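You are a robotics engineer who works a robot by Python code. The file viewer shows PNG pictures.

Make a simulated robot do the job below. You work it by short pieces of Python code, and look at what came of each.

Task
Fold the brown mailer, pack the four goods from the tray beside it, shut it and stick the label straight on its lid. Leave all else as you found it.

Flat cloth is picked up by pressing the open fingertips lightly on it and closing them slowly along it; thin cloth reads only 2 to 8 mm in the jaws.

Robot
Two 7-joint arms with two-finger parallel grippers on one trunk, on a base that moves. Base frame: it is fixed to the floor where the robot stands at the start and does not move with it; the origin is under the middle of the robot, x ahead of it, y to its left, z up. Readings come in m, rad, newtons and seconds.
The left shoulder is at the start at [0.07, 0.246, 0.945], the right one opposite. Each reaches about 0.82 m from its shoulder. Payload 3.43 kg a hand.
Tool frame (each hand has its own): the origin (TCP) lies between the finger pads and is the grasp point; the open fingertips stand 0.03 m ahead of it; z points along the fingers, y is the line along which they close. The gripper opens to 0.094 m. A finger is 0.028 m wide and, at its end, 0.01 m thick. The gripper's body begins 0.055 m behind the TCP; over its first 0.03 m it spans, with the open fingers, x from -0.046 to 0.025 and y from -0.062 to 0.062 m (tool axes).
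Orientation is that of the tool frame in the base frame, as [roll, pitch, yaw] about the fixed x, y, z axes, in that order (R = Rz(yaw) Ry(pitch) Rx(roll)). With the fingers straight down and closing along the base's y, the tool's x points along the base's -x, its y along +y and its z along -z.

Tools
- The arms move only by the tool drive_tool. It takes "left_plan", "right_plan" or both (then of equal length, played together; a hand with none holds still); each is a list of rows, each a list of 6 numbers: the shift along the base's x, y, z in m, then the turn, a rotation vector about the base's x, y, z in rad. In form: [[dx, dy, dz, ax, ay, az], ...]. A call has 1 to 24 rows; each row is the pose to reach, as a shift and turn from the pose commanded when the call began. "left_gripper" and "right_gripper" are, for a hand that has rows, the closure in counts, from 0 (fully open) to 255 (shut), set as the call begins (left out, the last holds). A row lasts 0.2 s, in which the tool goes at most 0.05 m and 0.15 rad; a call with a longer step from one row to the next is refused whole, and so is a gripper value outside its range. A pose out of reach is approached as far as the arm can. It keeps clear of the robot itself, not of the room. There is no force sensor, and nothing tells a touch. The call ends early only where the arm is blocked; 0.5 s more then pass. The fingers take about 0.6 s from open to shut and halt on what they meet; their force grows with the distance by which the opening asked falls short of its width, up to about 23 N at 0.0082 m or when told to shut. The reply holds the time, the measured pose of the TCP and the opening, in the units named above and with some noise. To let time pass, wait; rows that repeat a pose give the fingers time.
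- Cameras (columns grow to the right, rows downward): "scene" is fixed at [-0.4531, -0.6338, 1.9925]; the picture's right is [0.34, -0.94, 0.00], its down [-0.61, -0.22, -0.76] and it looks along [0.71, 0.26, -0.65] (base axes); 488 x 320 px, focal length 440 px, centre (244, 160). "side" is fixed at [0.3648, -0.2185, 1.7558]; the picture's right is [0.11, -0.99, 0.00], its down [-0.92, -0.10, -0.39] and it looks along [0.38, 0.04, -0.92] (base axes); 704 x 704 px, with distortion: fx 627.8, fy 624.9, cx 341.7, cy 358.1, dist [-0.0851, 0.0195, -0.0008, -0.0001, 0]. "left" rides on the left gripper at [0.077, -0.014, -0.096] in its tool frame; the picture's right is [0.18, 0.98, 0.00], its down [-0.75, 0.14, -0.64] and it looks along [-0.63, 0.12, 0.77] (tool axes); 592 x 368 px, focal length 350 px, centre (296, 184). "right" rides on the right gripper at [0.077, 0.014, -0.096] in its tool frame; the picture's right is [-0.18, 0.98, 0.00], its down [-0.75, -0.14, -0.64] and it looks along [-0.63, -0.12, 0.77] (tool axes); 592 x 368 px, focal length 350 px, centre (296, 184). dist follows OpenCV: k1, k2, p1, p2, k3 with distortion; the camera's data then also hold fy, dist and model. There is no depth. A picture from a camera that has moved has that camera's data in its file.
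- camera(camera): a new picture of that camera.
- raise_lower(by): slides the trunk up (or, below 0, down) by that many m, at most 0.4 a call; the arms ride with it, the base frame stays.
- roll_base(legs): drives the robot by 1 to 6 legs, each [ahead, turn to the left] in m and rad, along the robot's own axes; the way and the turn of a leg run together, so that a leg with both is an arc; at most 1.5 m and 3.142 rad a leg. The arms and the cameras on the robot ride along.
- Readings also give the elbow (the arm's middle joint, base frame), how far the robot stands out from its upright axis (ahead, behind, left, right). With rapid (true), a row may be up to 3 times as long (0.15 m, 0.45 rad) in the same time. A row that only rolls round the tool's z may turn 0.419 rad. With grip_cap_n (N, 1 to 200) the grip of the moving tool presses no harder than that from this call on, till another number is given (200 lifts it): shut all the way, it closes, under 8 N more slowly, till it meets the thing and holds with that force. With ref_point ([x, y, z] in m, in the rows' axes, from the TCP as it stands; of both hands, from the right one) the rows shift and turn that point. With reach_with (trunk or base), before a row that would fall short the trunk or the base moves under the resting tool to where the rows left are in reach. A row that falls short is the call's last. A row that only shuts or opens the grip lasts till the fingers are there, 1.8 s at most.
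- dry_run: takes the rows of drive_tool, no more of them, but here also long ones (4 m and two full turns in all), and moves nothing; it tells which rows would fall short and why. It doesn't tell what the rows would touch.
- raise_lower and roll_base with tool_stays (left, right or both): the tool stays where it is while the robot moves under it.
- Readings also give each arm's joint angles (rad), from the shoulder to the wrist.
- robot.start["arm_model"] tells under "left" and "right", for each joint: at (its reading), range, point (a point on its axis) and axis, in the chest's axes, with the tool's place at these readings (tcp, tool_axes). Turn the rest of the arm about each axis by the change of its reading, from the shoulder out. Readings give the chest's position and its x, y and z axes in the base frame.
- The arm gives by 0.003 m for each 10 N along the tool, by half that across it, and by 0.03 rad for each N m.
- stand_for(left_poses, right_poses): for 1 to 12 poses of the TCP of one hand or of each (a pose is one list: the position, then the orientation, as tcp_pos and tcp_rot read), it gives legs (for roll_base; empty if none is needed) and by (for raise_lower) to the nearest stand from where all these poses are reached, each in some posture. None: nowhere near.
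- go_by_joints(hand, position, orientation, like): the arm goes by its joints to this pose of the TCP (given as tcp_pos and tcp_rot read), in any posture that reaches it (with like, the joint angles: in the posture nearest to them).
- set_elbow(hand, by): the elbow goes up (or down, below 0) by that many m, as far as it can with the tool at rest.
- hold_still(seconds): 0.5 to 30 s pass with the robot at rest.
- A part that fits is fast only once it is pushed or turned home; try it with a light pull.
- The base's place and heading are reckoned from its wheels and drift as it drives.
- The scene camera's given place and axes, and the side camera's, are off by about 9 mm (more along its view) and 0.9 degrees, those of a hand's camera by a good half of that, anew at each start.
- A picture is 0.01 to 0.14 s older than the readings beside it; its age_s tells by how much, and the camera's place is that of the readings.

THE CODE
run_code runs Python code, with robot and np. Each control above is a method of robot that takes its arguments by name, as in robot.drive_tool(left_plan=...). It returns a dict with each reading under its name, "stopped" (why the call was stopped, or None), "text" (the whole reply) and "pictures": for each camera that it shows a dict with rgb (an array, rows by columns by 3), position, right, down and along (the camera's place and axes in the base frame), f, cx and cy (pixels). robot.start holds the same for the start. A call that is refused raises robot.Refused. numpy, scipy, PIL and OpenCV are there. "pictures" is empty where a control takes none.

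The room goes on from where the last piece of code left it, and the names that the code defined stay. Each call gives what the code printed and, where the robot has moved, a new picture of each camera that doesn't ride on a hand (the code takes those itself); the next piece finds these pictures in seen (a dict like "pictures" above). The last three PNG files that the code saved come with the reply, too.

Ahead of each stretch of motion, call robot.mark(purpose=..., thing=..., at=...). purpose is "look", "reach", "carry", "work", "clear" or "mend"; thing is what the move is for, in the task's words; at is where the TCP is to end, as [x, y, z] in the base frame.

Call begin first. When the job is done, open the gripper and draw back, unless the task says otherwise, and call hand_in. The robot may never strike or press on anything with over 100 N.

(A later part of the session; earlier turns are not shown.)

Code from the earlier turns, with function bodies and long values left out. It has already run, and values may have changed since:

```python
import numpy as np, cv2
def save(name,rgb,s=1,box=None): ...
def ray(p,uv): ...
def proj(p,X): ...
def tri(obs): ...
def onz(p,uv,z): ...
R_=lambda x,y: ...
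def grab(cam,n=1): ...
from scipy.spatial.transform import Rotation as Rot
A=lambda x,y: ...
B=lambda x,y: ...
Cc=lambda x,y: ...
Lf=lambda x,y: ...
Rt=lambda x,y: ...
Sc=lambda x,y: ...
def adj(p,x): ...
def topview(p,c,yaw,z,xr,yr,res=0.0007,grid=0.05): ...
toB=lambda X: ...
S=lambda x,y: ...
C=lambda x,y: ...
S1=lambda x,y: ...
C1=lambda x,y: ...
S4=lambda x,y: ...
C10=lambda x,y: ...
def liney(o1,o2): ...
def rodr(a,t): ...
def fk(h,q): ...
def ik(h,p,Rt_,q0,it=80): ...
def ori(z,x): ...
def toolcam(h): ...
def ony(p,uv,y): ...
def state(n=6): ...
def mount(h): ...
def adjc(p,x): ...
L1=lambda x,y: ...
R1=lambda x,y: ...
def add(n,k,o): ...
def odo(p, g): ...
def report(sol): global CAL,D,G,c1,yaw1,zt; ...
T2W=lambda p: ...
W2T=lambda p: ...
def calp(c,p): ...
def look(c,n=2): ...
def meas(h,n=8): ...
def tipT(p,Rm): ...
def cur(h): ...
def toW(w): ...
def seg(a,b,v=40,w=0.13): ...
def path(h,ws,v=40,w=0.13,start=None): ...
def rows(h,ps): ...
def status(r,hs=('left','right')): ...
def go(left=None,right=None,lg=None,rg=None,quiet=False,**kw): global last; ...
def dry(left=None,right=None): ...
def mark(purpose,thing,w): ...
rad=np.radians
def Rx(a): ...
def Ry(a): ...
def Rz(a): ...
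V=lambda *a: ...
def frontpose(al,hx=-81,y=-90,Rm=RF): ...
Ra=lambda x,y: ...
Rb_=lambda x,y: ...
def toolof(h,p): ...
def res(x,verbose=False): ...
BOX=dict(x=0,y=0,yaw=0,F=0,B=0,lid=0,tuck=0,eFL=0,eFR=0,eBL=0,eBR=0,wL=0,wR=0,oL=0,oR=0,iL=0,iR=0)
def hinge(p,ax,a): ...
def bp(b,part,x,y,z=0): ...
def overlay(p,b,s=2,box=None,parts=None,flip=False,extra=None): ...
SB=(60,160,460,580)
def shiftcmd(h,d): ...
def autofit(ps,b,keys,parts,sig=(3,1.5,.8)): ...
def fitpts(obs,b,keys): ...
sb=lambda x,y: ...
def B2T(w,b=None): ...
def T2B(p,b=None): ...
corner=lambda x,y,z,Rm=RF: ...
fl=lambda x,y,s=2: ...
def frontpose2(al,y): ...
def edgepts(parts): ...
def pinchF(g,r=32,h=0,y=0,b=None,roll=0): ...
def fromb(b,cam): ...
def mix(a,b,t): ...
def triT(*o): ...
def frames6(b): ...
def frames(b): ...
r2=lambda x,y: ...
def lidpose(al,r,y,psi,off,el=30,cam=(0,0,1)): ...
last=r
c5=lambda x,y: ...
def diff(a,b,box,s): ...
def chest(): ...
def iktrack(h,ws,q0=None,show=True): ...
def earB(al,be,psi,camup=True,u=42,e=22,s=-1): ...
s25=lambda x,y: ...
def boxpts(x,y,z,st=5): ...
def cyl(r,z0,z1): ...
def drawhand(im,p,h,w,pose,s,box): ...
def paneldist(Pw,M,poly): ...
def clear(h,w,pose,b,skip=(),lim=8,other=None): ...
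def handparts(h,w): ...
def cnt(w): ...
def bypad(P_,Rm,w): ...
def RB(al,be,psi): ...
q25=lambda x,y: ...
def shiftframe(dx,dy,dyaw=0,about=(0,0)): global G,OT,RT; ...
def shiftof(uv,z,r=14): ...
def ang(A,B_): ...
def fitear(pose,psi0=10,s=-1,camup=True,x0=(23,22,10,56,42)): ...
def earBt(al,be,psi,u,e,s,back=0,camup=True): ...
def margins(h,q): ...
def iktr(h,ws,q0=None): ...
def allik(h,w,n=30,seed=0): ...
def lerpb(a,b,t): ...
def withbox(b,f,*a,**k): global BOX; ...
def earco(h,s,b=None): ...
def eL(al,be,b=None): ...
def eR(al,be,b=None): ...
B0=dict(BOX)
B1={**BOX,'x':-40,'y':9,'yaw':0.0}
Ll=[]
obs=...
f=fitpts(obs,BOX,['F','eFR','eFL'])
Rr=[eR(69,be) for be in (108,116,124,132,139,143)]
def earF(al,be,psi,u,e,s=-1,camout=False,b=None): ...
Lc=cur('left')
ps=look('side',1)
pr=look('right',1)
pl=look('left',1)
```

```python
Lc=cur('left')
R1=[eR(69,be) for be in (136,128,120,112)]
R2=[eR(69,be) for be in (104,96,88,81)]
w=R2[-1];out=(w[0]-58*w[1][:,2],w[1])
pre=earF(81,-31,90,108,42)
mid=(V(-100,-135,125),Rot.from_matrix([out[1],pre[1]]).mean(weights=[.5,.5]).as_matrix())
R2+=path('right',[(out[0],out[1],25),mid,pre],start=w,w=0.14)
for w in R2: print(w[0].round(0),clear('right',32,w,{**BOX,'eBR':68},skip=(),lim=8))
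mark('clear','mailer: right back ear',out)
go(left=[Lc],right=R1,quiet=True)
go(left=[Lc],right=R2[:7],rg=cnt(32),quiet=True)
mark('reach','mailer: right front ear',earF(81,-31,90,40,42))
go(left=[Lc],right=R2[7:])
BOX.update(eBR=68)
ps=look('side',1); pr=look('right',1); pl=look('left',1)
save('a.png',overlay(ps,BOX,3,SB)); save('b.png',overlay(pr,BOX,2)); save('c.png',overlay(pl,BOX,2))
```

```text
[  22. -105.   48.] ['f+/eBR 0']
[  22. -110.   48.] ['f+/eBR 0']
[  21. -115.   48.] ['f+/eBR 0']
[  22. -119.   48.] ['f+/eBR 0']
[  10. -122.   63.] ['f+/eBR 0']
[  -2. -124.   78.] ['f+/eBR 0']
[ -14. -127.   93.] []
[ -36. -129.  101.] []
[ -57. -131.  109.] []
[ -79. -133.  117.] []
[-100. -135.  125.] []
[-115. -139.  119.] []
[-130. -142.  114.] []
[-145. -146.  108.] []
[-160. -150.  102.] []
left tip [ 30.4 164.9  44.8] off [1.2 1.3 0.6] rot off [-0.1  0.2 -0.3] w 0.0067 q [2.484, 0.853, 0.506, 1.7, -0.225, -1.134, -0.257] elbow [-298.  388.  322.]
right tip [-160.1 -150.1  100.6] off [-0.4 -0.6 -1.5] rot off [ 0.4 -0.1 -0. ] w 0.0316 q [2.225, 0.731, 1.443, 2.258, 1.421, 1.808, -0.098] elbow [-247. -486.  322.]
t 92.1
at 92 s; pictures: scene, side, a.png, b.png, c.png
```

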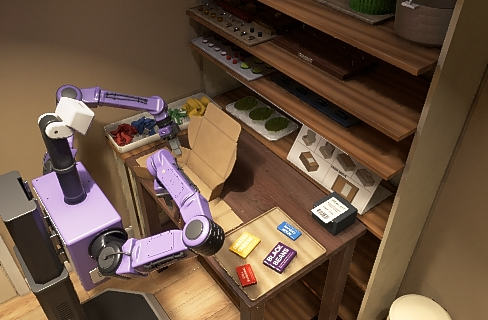

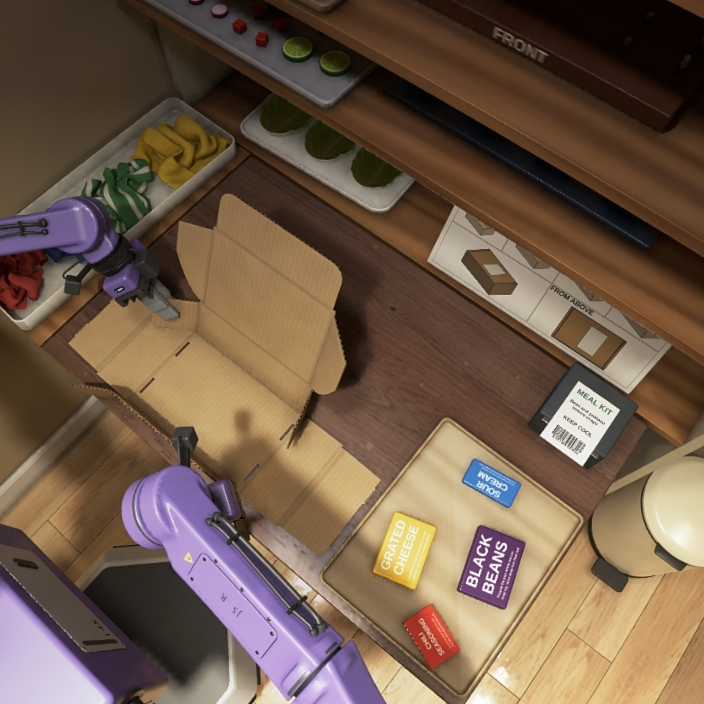

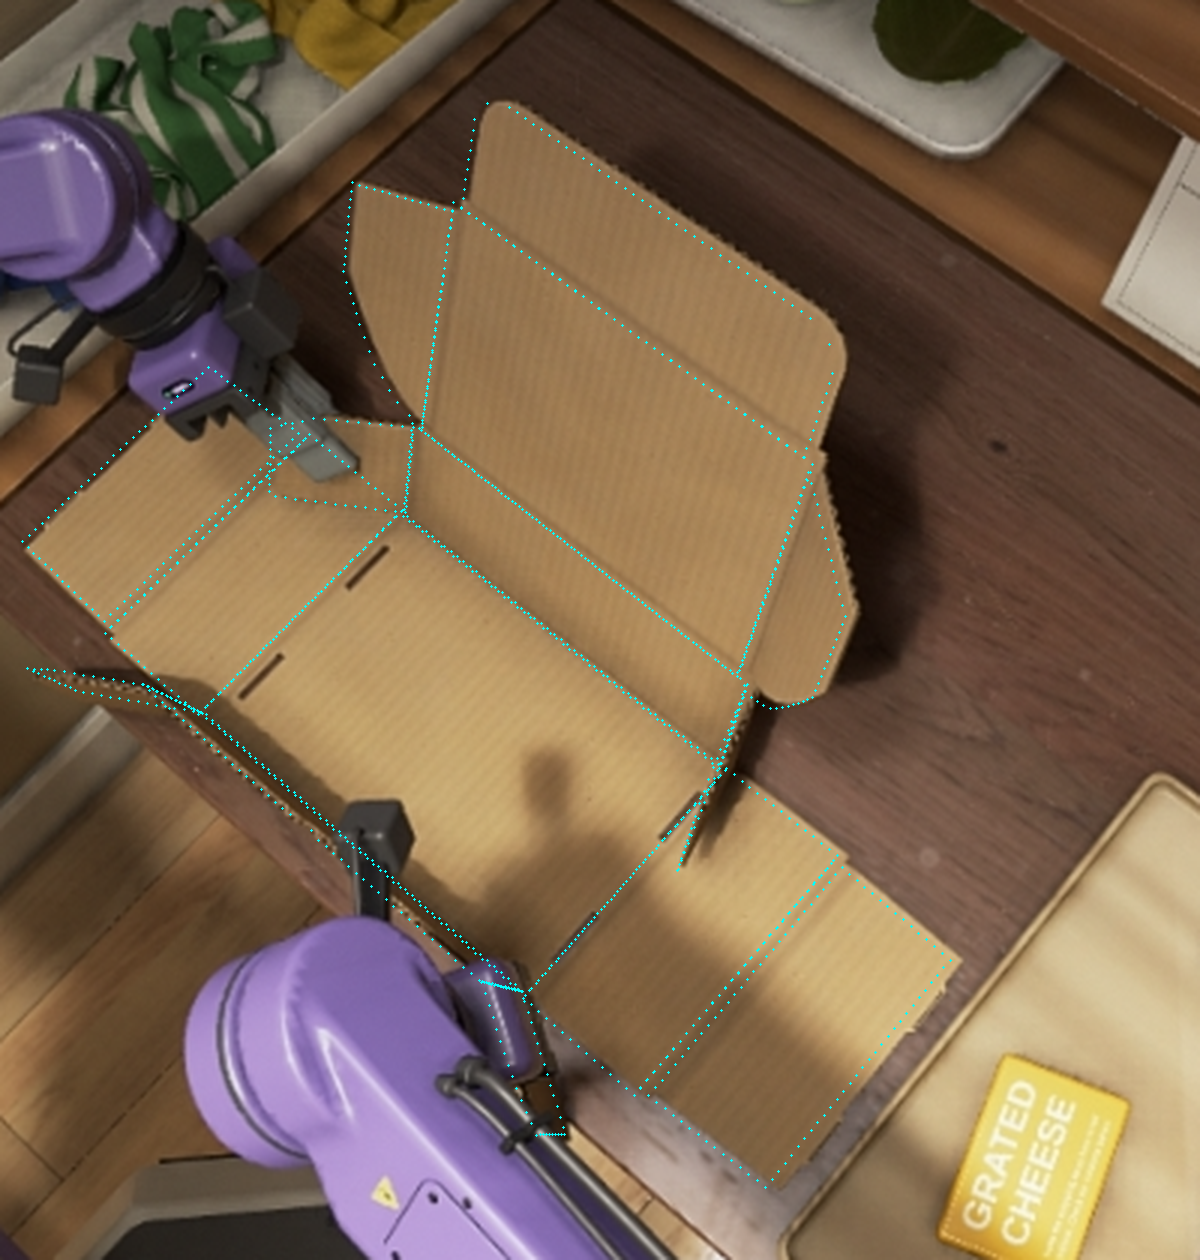

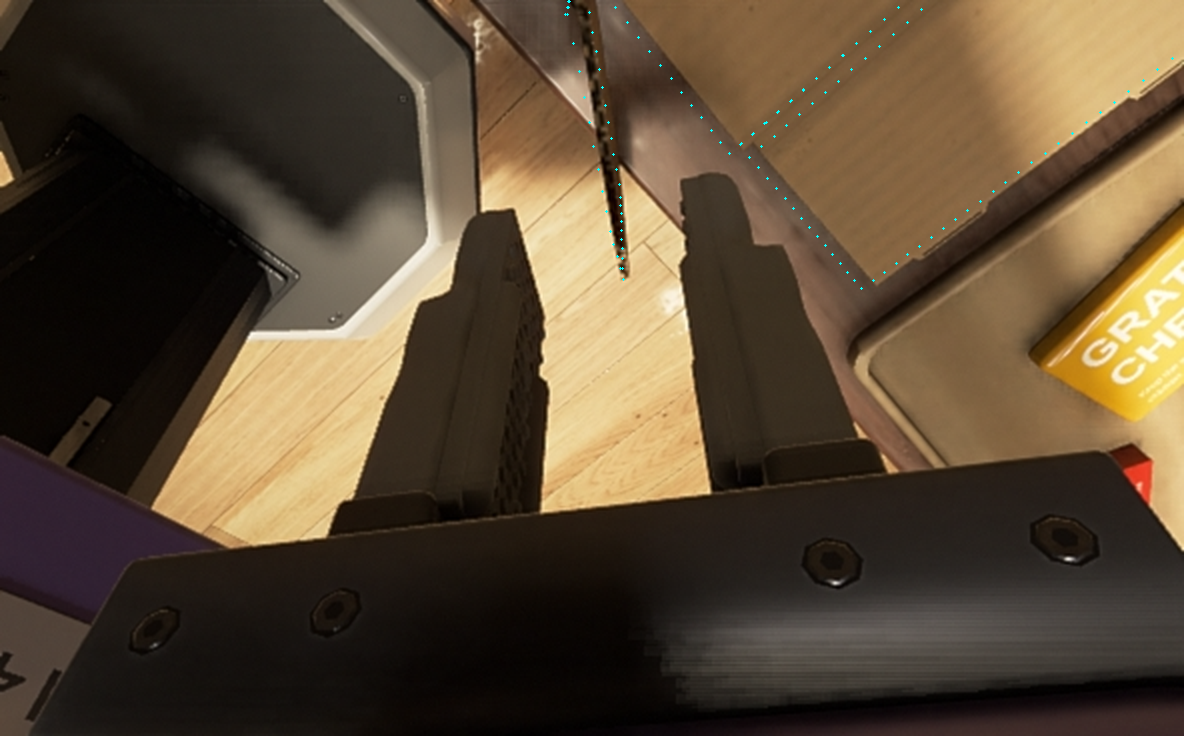

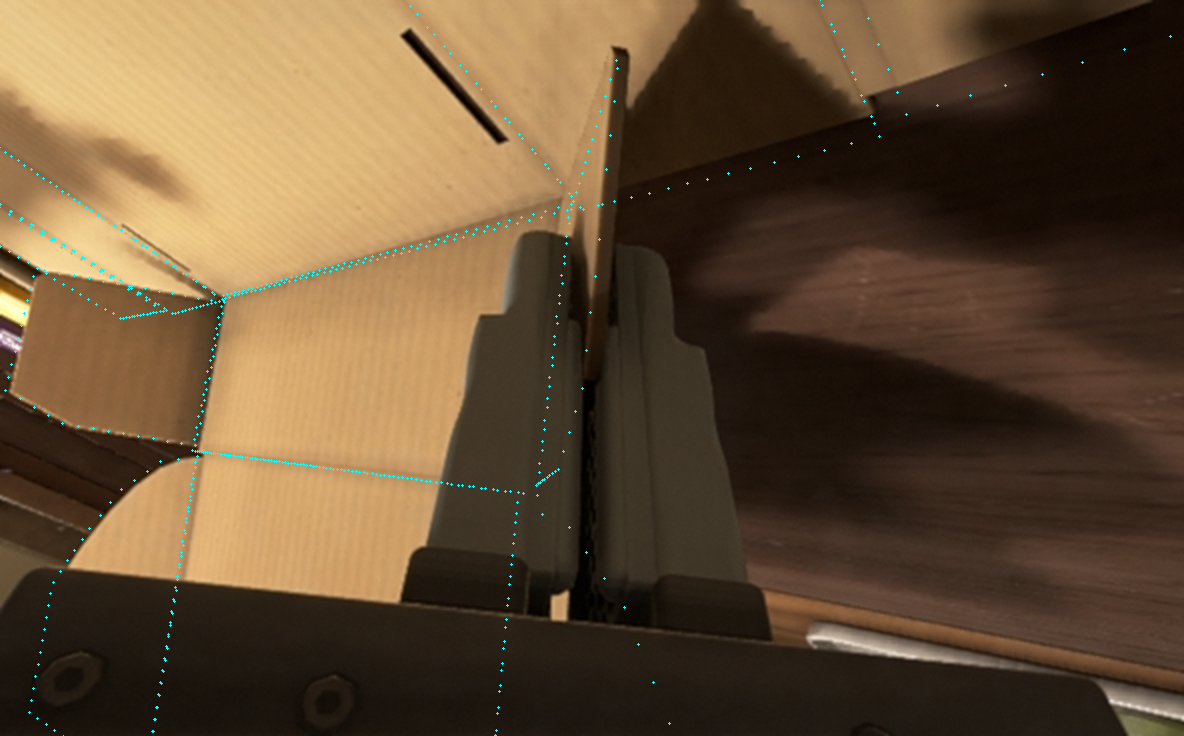

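```python
obs=[(pl,r2(404,33),'base',(27,119.7)),(pl,r2(503,141),'base',(60,119.7)),(pl,r2(122,226),'base',(27,-119.7)),(pl,r2(190,270),'base',(60,-119.7)),(pr,r2(877,284),'iR',(-76,-287)),(pr,r2(737,152),'oR',(-83.5,-204.5))]
f=fitpts(obs,BOX,['x','y','yaw']);print(f)
obs=[(ps,sb(348,587),'base',(27,119.7)),(ps,sb(387,548),'base',(60,119.7)),(ps,sb(241,697),'base',(-60,119.7)),(ps,sb(281,657),'base',(-27,119.7)),(ps,sb(661,837),'base',(27,-119.7)),(ps,sb(699,794),'base',(60,-119.7)),(ps,sb(962,961),'iR',(76,-287)),(ps,sb(779,1189),'iR',(-76,-287))]
f2=fitpts(obs,BOX,['x','y','yaw']);print(f2)
BOX.update({k:(f[k]+f2[k])/2 for k in f})
f=fitpts([(pr,r2(625,277),'eFR',(-142,-200.3)),(pr,r2(583,5),'eFR',(-157,-135)),(ps,sb(566,1138),'eFR',(-89,-200.3))],BOX,['F','eFR']);print(f)
g=earF(81,-31,90,36,40)
sw=[earF(81,be,90,36,40) for be in np.linspace(-31,143,23)[1:]]
dry(right=[g]+sw)
for be in(-31,0,45,90,120,143): print(be,clear('right',7,earF(81,be,90,36,40),{**BOX,'eFR':be,'F':81},skip=('eFR',),lim=12,other=('left',7,cur('left'))))
```

```text
res [ 1.3 -0.9  0.7 -0.6  0.1  0.5 -0.4  1.1 -1.   1.   1.8  1.5]
{'x': -42.35, 'y': 7.91, 'yaw': 1.37}
res [-0.1  0.3  0.1 -0.2 -0.1  0.3  0.3 -0.5  0.   0.7  0.4 -0.  -0.5 -0.5 -0.1 -0. ]
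{'x': -39.42, 'y': 4.12, 'yaw': 0.63}
res [-1.5  3.5 23.1 22.1 -6.   1.2]
{'F': 89.64, 'eFR': -41.21}
every row is in reach
-31 []
0 []
45 []
90 []
120 []
143 ['f+/F 0']
at 92 s; pictures: scene, side
```

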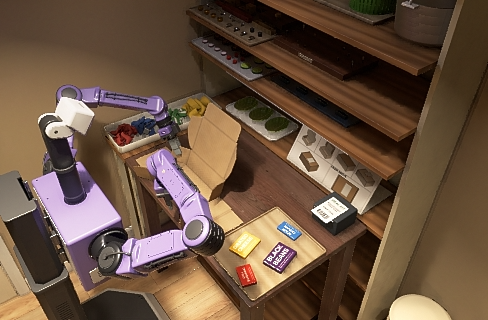

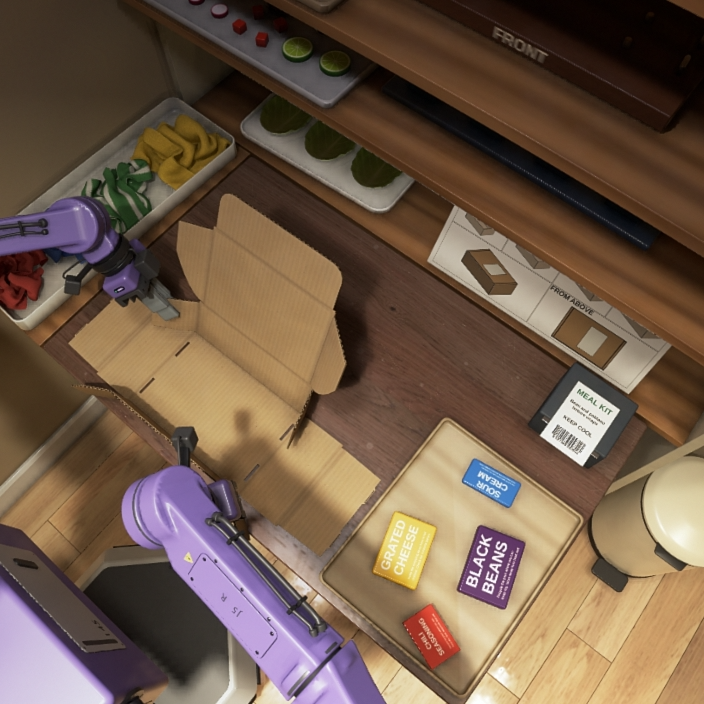

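```python
shiftframe(-2.5,3.5)
BOX.update(x=-39.6,y=4.3,yaw=0.9,F=81.5,eFR=-31)
Lc=cur('left');print(fitear(Lc,s=1,camup=False,x0=(70,40,50,37,44)))
g=earF(81.5,-31,90,35,48)
P=path('right',[(earF(81.5,-31,90,85,48)[0],g[1],25),(g[0],g[1],25)])
go(left=[Lc],right=P)
ps=look('side',1); pr=look('right',1)
save('a.png',overlay(ps,BOX,3,SB)); save('b.png',overlay(pr,BOX,2))
```

```text
(array([68.5, 38.2, 49.6, 39.6, 39.8]), array([-1.1, -1. ,  0.4, -1. ,  0.8, -0.7]))
left tip [ 32.8 161.4  44.9] off [1.1 1.2 0.7] rot off [-0.1  0.2 -0.3] w 0.0067 q [2.484, 0.853, 0.508, 1.7, -0.223, -1.134, -0.257] elbow [-296.  385.  322.]
right tip [-148.9 -161.5   29.4] off [-0.7 -0.4 -0.4] rot off [0.2 0.2 0. ] w 0.0316 q [2.103, 0.752, 1.321, 2.325, 1.29, 1.665, -0.024] elbow [-231. -492.  288.]
t 93.3
at 93 s; pictures: scene, side, a.png, b.png
```

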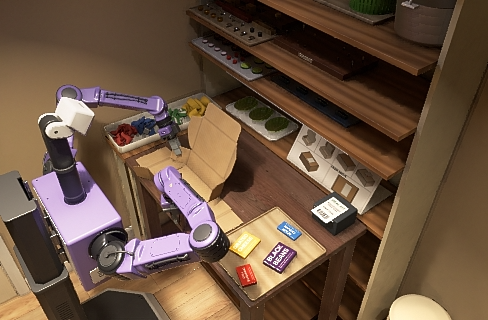

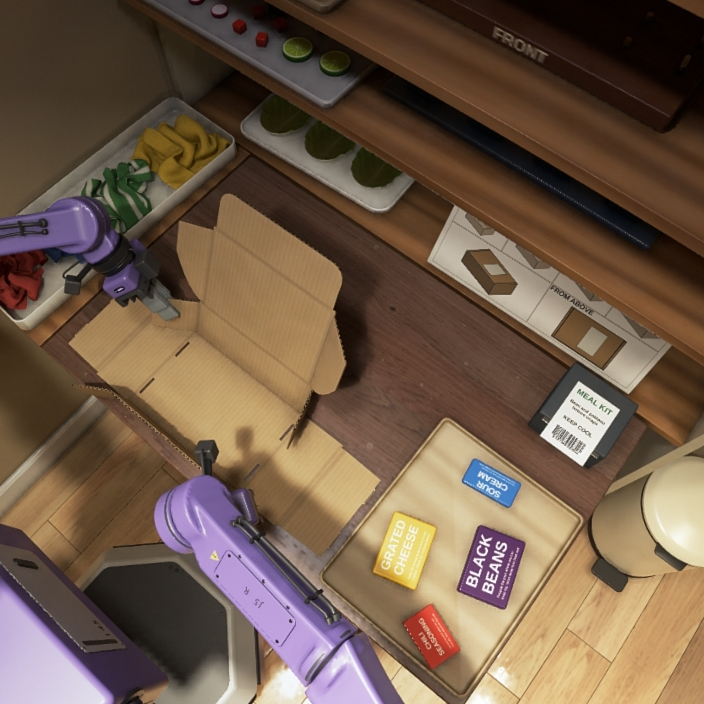

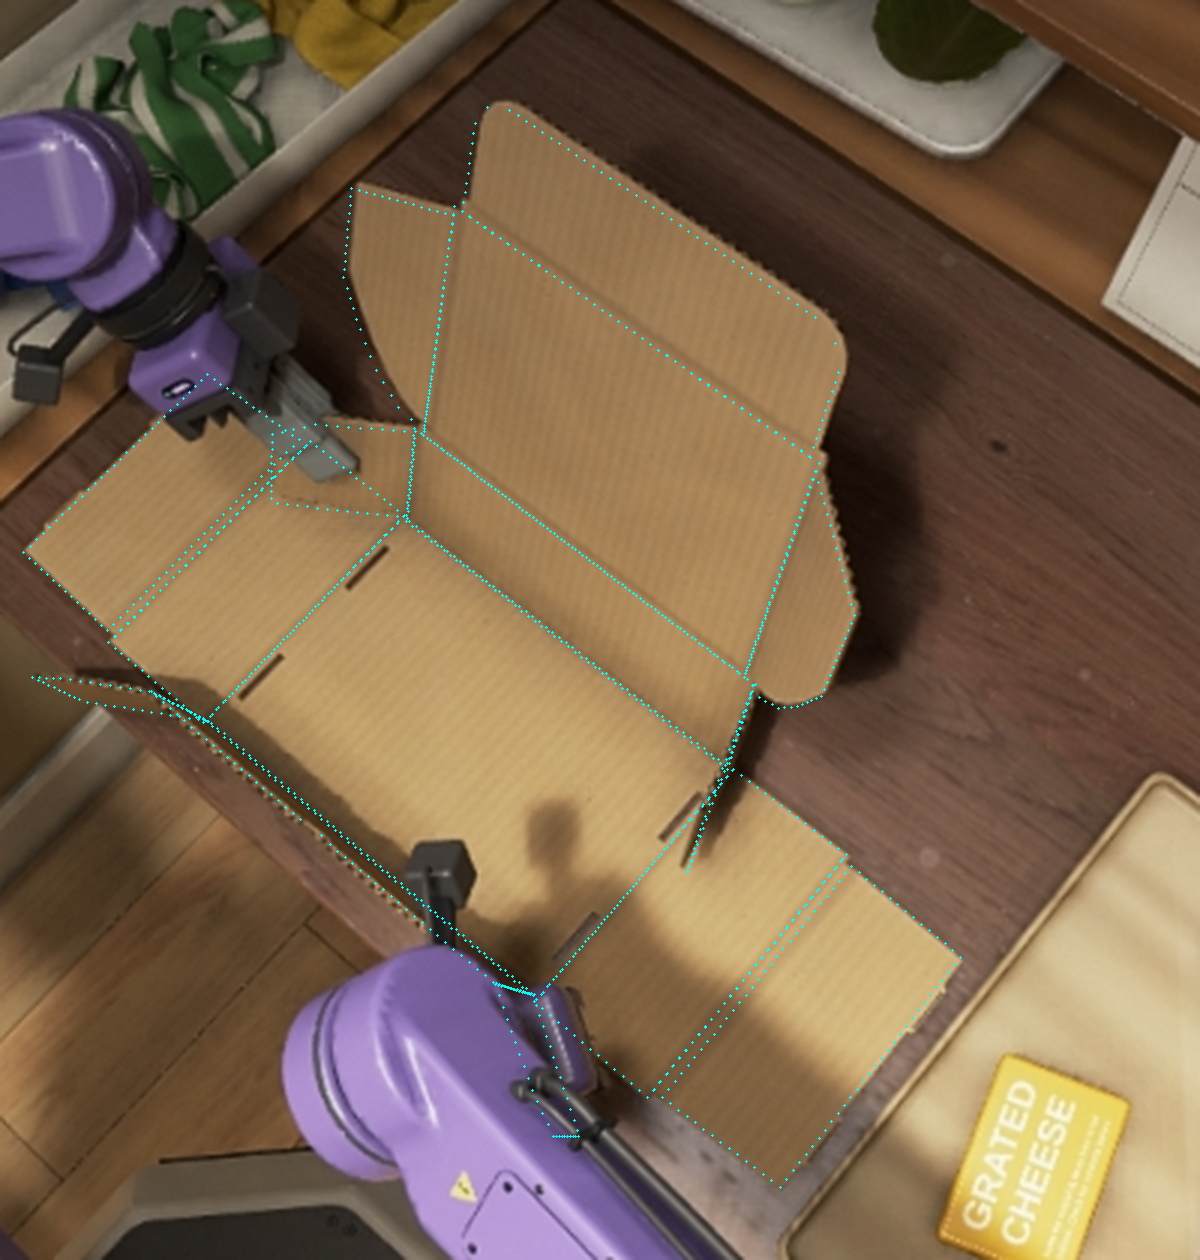

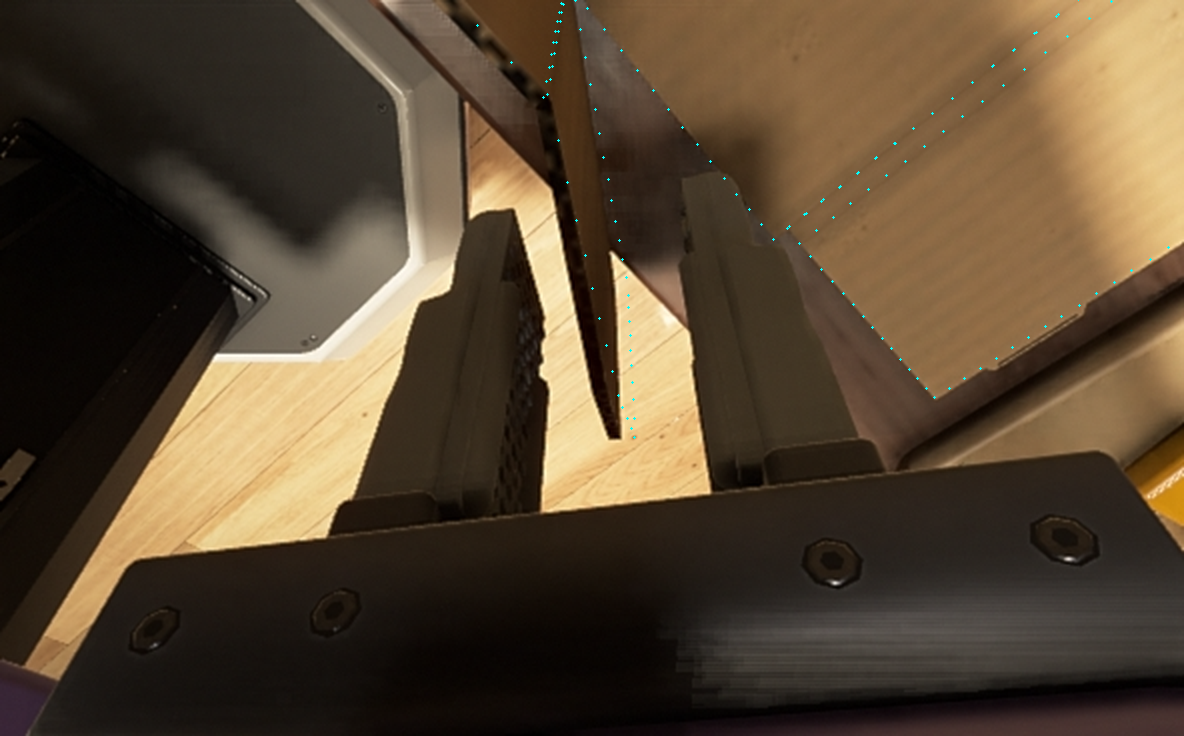

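```python
def offs(h):
    p,Rm=tipT(np.array(last[h+'_tcp_pos']),Rot.from_euler('xyz',last[h+'_tcp_rot']).as_matrix());c=cur(h)
    return p-c[0],np.degrees(Rot.from_matrix(Rm@c[1].T).as_rotvec())
Lc=cur('left')
g=earF(81,-32,90,35,48)
sw=[earF(81,be,90,35,48) for be in np.linspace(-32,143,23)[1:]]
mark('work','mailer: fold right front ear',sw[-1])
go(left=[Lc],right=[g]*3,rg=255,quiet=True);print(last['right_width'])
go(left=[Lc],right=sw[:16])
assert np.linalg.norm(offs('right')[0])<5 and np.linalg.norm(offs('right')[1])<2
go(left=[Lc],right=sw[16:])
BOX.update(eFR=143,F=81)
ps=look('side',1); pr=look('right',1); pl=look('left',1)
save('a.png',overlay(ps,BOX,3,SB)); save('b.png',overlay(pr,BOX,2)); save('c.png',overlay(pl,BOX,2))
```

```text
0.0064
left tip [ 32.3 161.1  43.9] off [ 0.6  0.9 -0.4] rot off [-0.3  0.1  0.1] w 0.0067 q [2.484, 0.857, 0.506, 1.702, -0.227, -1.127, -0.257] elbow [-296.  388.  325.]
right tip [ -77.7 -113.5   40.9] off [-0.1  0.9  0. ] rot off [-0.1  0.3 -0. ] w 0.0064 q [2.164, 0.499, 1.225, 1.997, 1.421, 1.562, -2.313] elbow [-207. -431.  323.]
t 97.8
left tip [ 31.6 161.   43.6] off [-0.1  0.9 -0.6] rot off [-0.2  0.2 -0.2] w 0.0067 q [2.482, 0.853, 0.506, 1.7, -0.225, -1.133, -0.257] elbow [-298.  386.  326.]
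right tip [-99.5 -80.5  36.6] off [-2.8  0.3 -1.3] rot off [-0.1 -0.8 -0.4] w 0.0064 q [2.351, 0.325, 1.089, 2.004, 1.656, 1.337, -3.014] elbow [-224. -384.  369.]
t 100.5
at 101 s; pictures: scene, side, a.png, b.png, c.png
```

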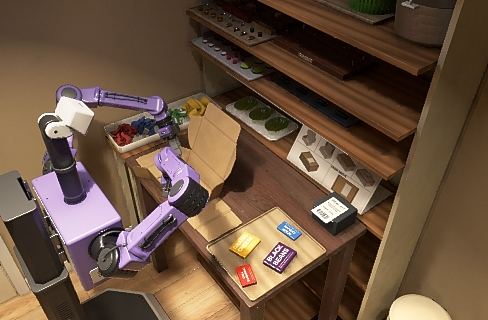

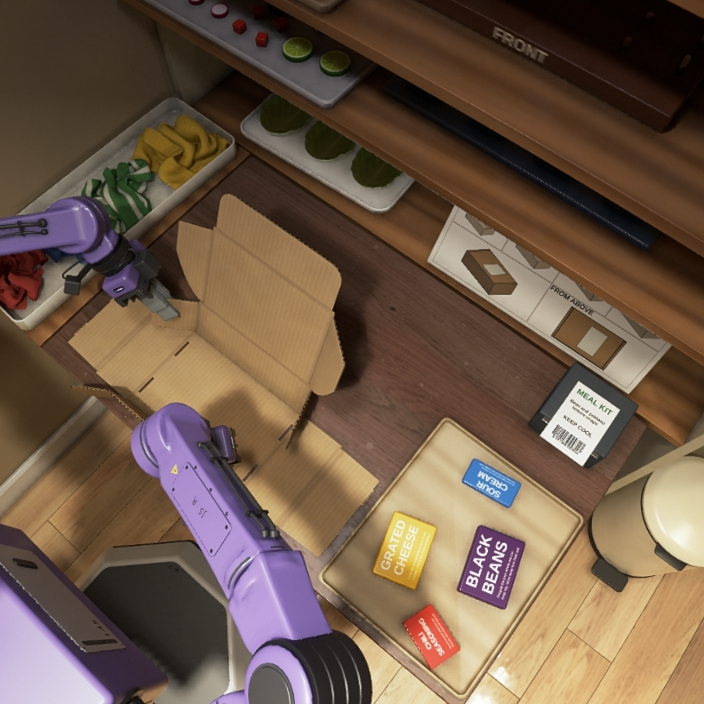

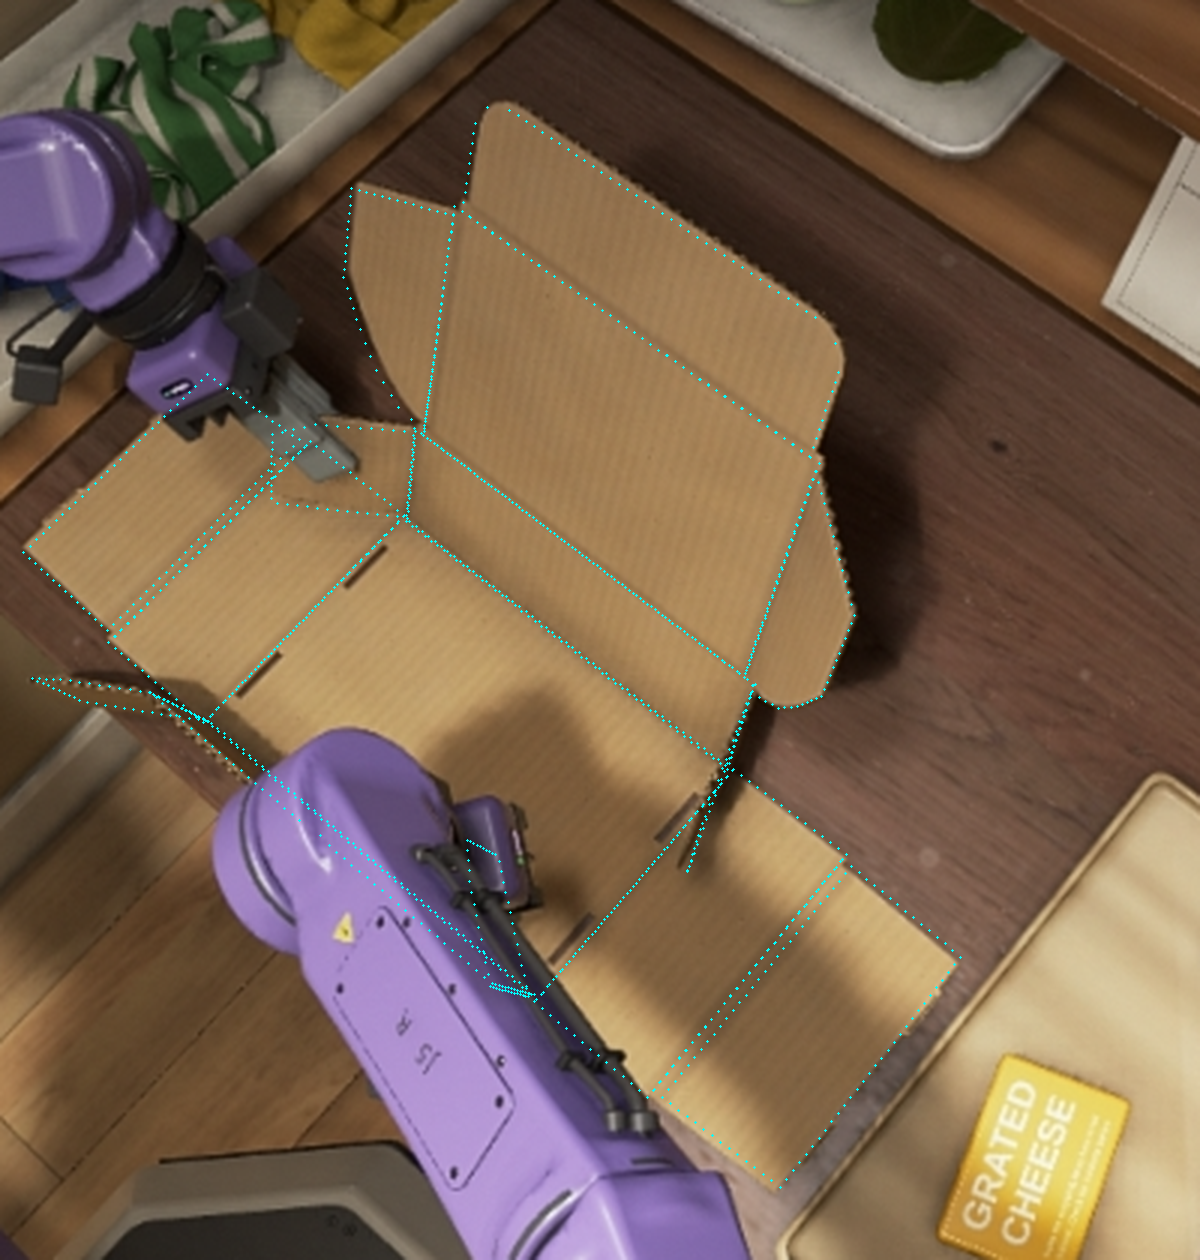

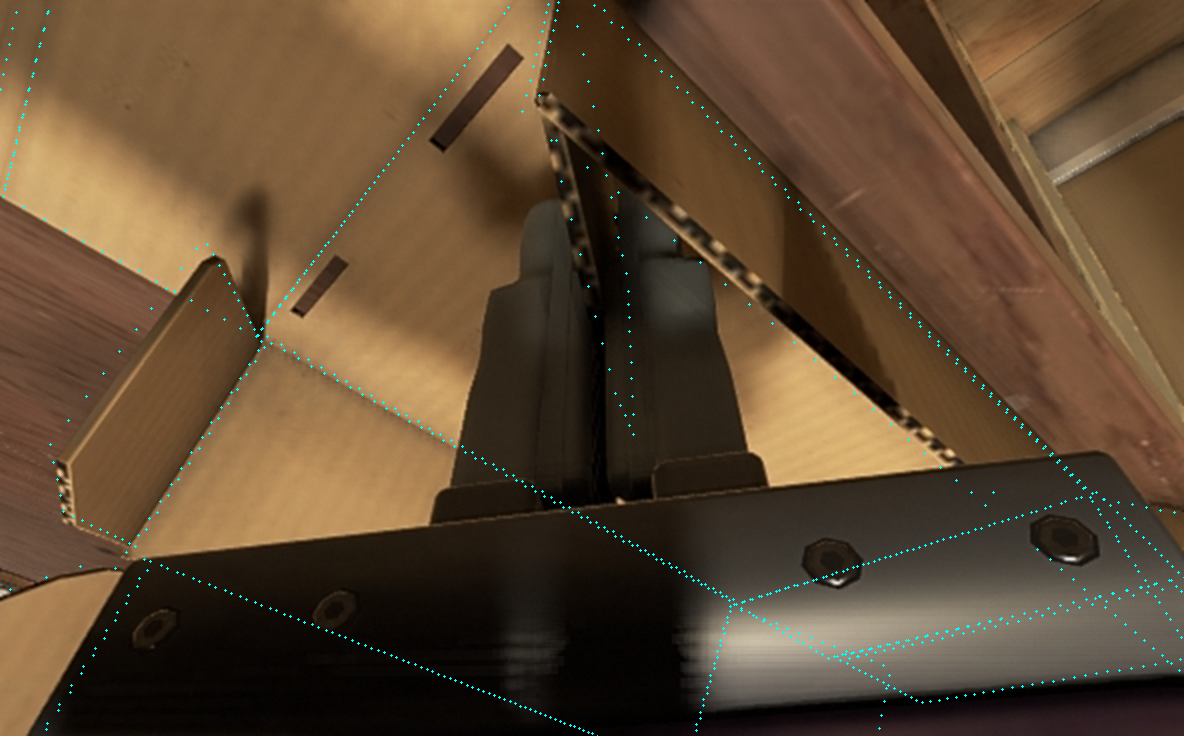

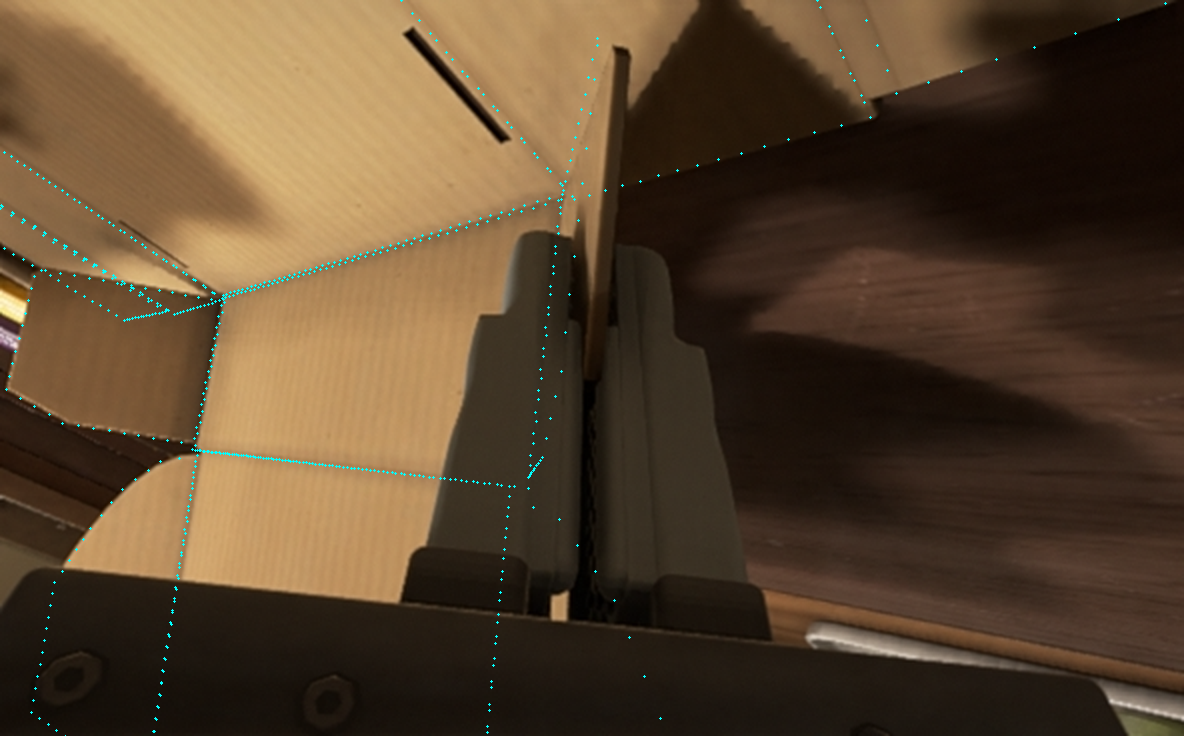

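```python
HB={**BOX,'x':-37.5,'y':5.5,'yaw':0}
print(eL(69.5,40,HB)[0]-cur('left')[0],ang(eL(69.5,40,HB)[1],cur('left')[1]))
def sh(b,dx,dy=0): return {**b,'x':b['x']+dx,'y':b['y']+dy}
n=9;R1=[];L1=[]
for i in range(1,n+1):
    t=i/n;R1.append(earF(81,143-71*t,90,35,48,b=sh(BOX,14*t)));L1.append(eL(69.5+4*t,40+45*t,sh(HB,14*t)))
HB2=sh(HB,14);BX2=sh(BOX,14)
L2=[eL(75,be,HB2) for be in (93,101,109,117,125,132,138,143)]
L3=[eL(75+6*t,143-81*t,HB2) for t in np.linspace(0,1,11)[1:]]
for be in(85,101,117,132,143): print(be,clear('left',7,eL(75,be,HB2),{**BX2,'B':73,'eBL':be,'eFR':72},skip=('eBL',),lim=14,other=('right',7,R1[-1])))
E,Q,EL,WR=iktr('left',L1+L2+L3);E2,Q2,EL2,WR2=iktr('right',R1)
print(E.max(),E2.max());k=len(L1)+len(L2)-1;print(Q[k].round(2),EL[k].round(0),WR[k].round(0),EL2[-1].round(0),WR2[-1].round(0))
def segd(a,b,c,d):
    A_=np.linspace(a,b,30);C_=np.linspace(c,d,30);return np.linalg.norm(A_[:,None]-C_[None],axis=2).min()
print([round(segd(EL[i],WR[i],EL2[min(i,n-1)],WR2[min(i,n-1)])) for i in range(len(EL))])
dry(left=L1+L2,right=R1)
```

```text
[-0. -0. -0.] 2.5532412530676977e-15
85 []
101 []
117 []
132 ['f-/B 11']
143 ['f-/B 5', 'other hand 49']
7.703501891132686e-05 0.0002244528584850609
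[ 2.6  -0.38  0.23  1.56 -0.11 -1.22  1.83] [-276.   64.  393.] [  4. -18. 227.] [-239. -419.  368.] [-100. -134.  258.]
[364, 352, 341, 330, 320, 310, 301, 291, 281, 255, 231, 207, 185, 165, 153, 145, 141, 151, 165, 182, 202, 225, 250, 275, 301, 326, 351]
every row is in reach
at 101 s; pictures: scene, side
```

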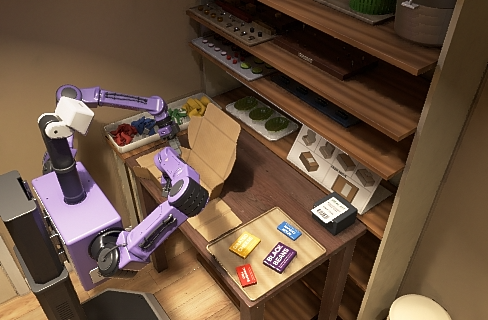

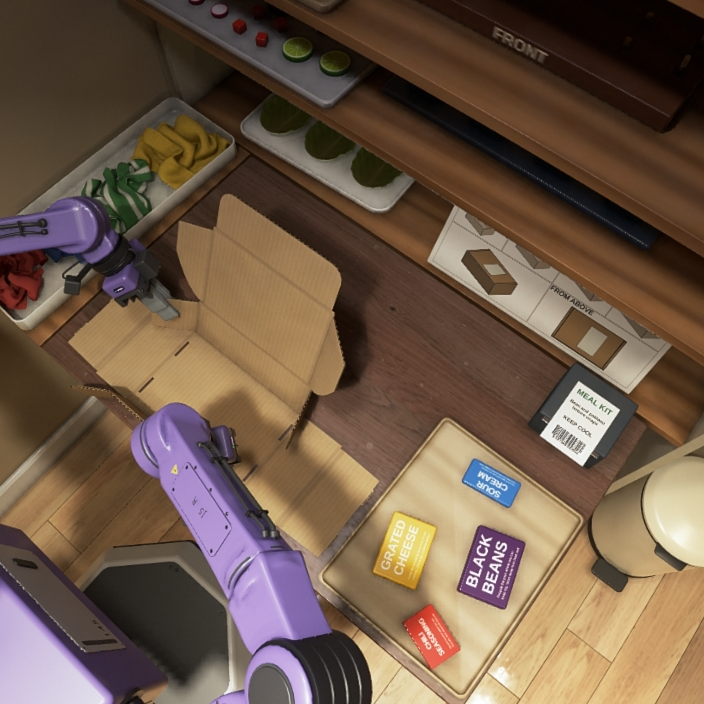

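```python
mark('work','mailer: fold left back ear',L2[-1])
go(left=L1+L2[:3],right=R1)
assert np.linalg.norm(offs('left')[0])<5 and np.linalg.norm(offs('left')[1])<2
go(left=L2[3:],right=[R1[-1]])
BOX.update(BX2);HB=HB2;BOX.update(eFR=72,eBL=143,B=73)
ps=look('side',1); pr=look('right',1); pl=look('left',1)
save('a.png',overlay(ps,BOX,3,SB)); save('b.png',overlay(pr,BOX,2)); save('c.png',overlay(pl,BOX,2))
```

```text
left tip [ 30.  113.6  48.4] off [ 0.9 -0.7  2.2] rot off [-0.1  0.  -0.1] w 0.0068 q [2.831, -0.187, 0.215, 1.943, -0.225, -0.642, 1.044] elbow [-325.  120.  443.]
right tip [ -67.2 -133.3   40.3] off [-1.9  0.4 -0.2] rot off [-0.1  0.1  0.1] w 0.0064 q [2.388, 0.452, 0.981, 1.998, 1.669, 1.337, -1.955] elbow [-238. -418.  369.]
t 103.5
left tip [43.3 94.3 43.8] off [ 0.3 -0.1  1.4] rot off [ 0.6  0.3 -0. ] w 0.0069 q [2.513, -0.15, 0.433, 1.557, -0.394, -1.391, 2.079] elbow [-249.  121.  392.]
right tip [ -66.4 -134.2   40.5] off [-1.1 -0.5 -0. ] rot off [-0.2  0.3  0.4] w 0.0064 q [2.388, 0.454, 0.981, 1.998, 1.67, 1.339, -1.962] elbow [-236. -422.  368.]
t 105.9
at 106 s; pictures: scene, side, a.png, b.png, c.png
```

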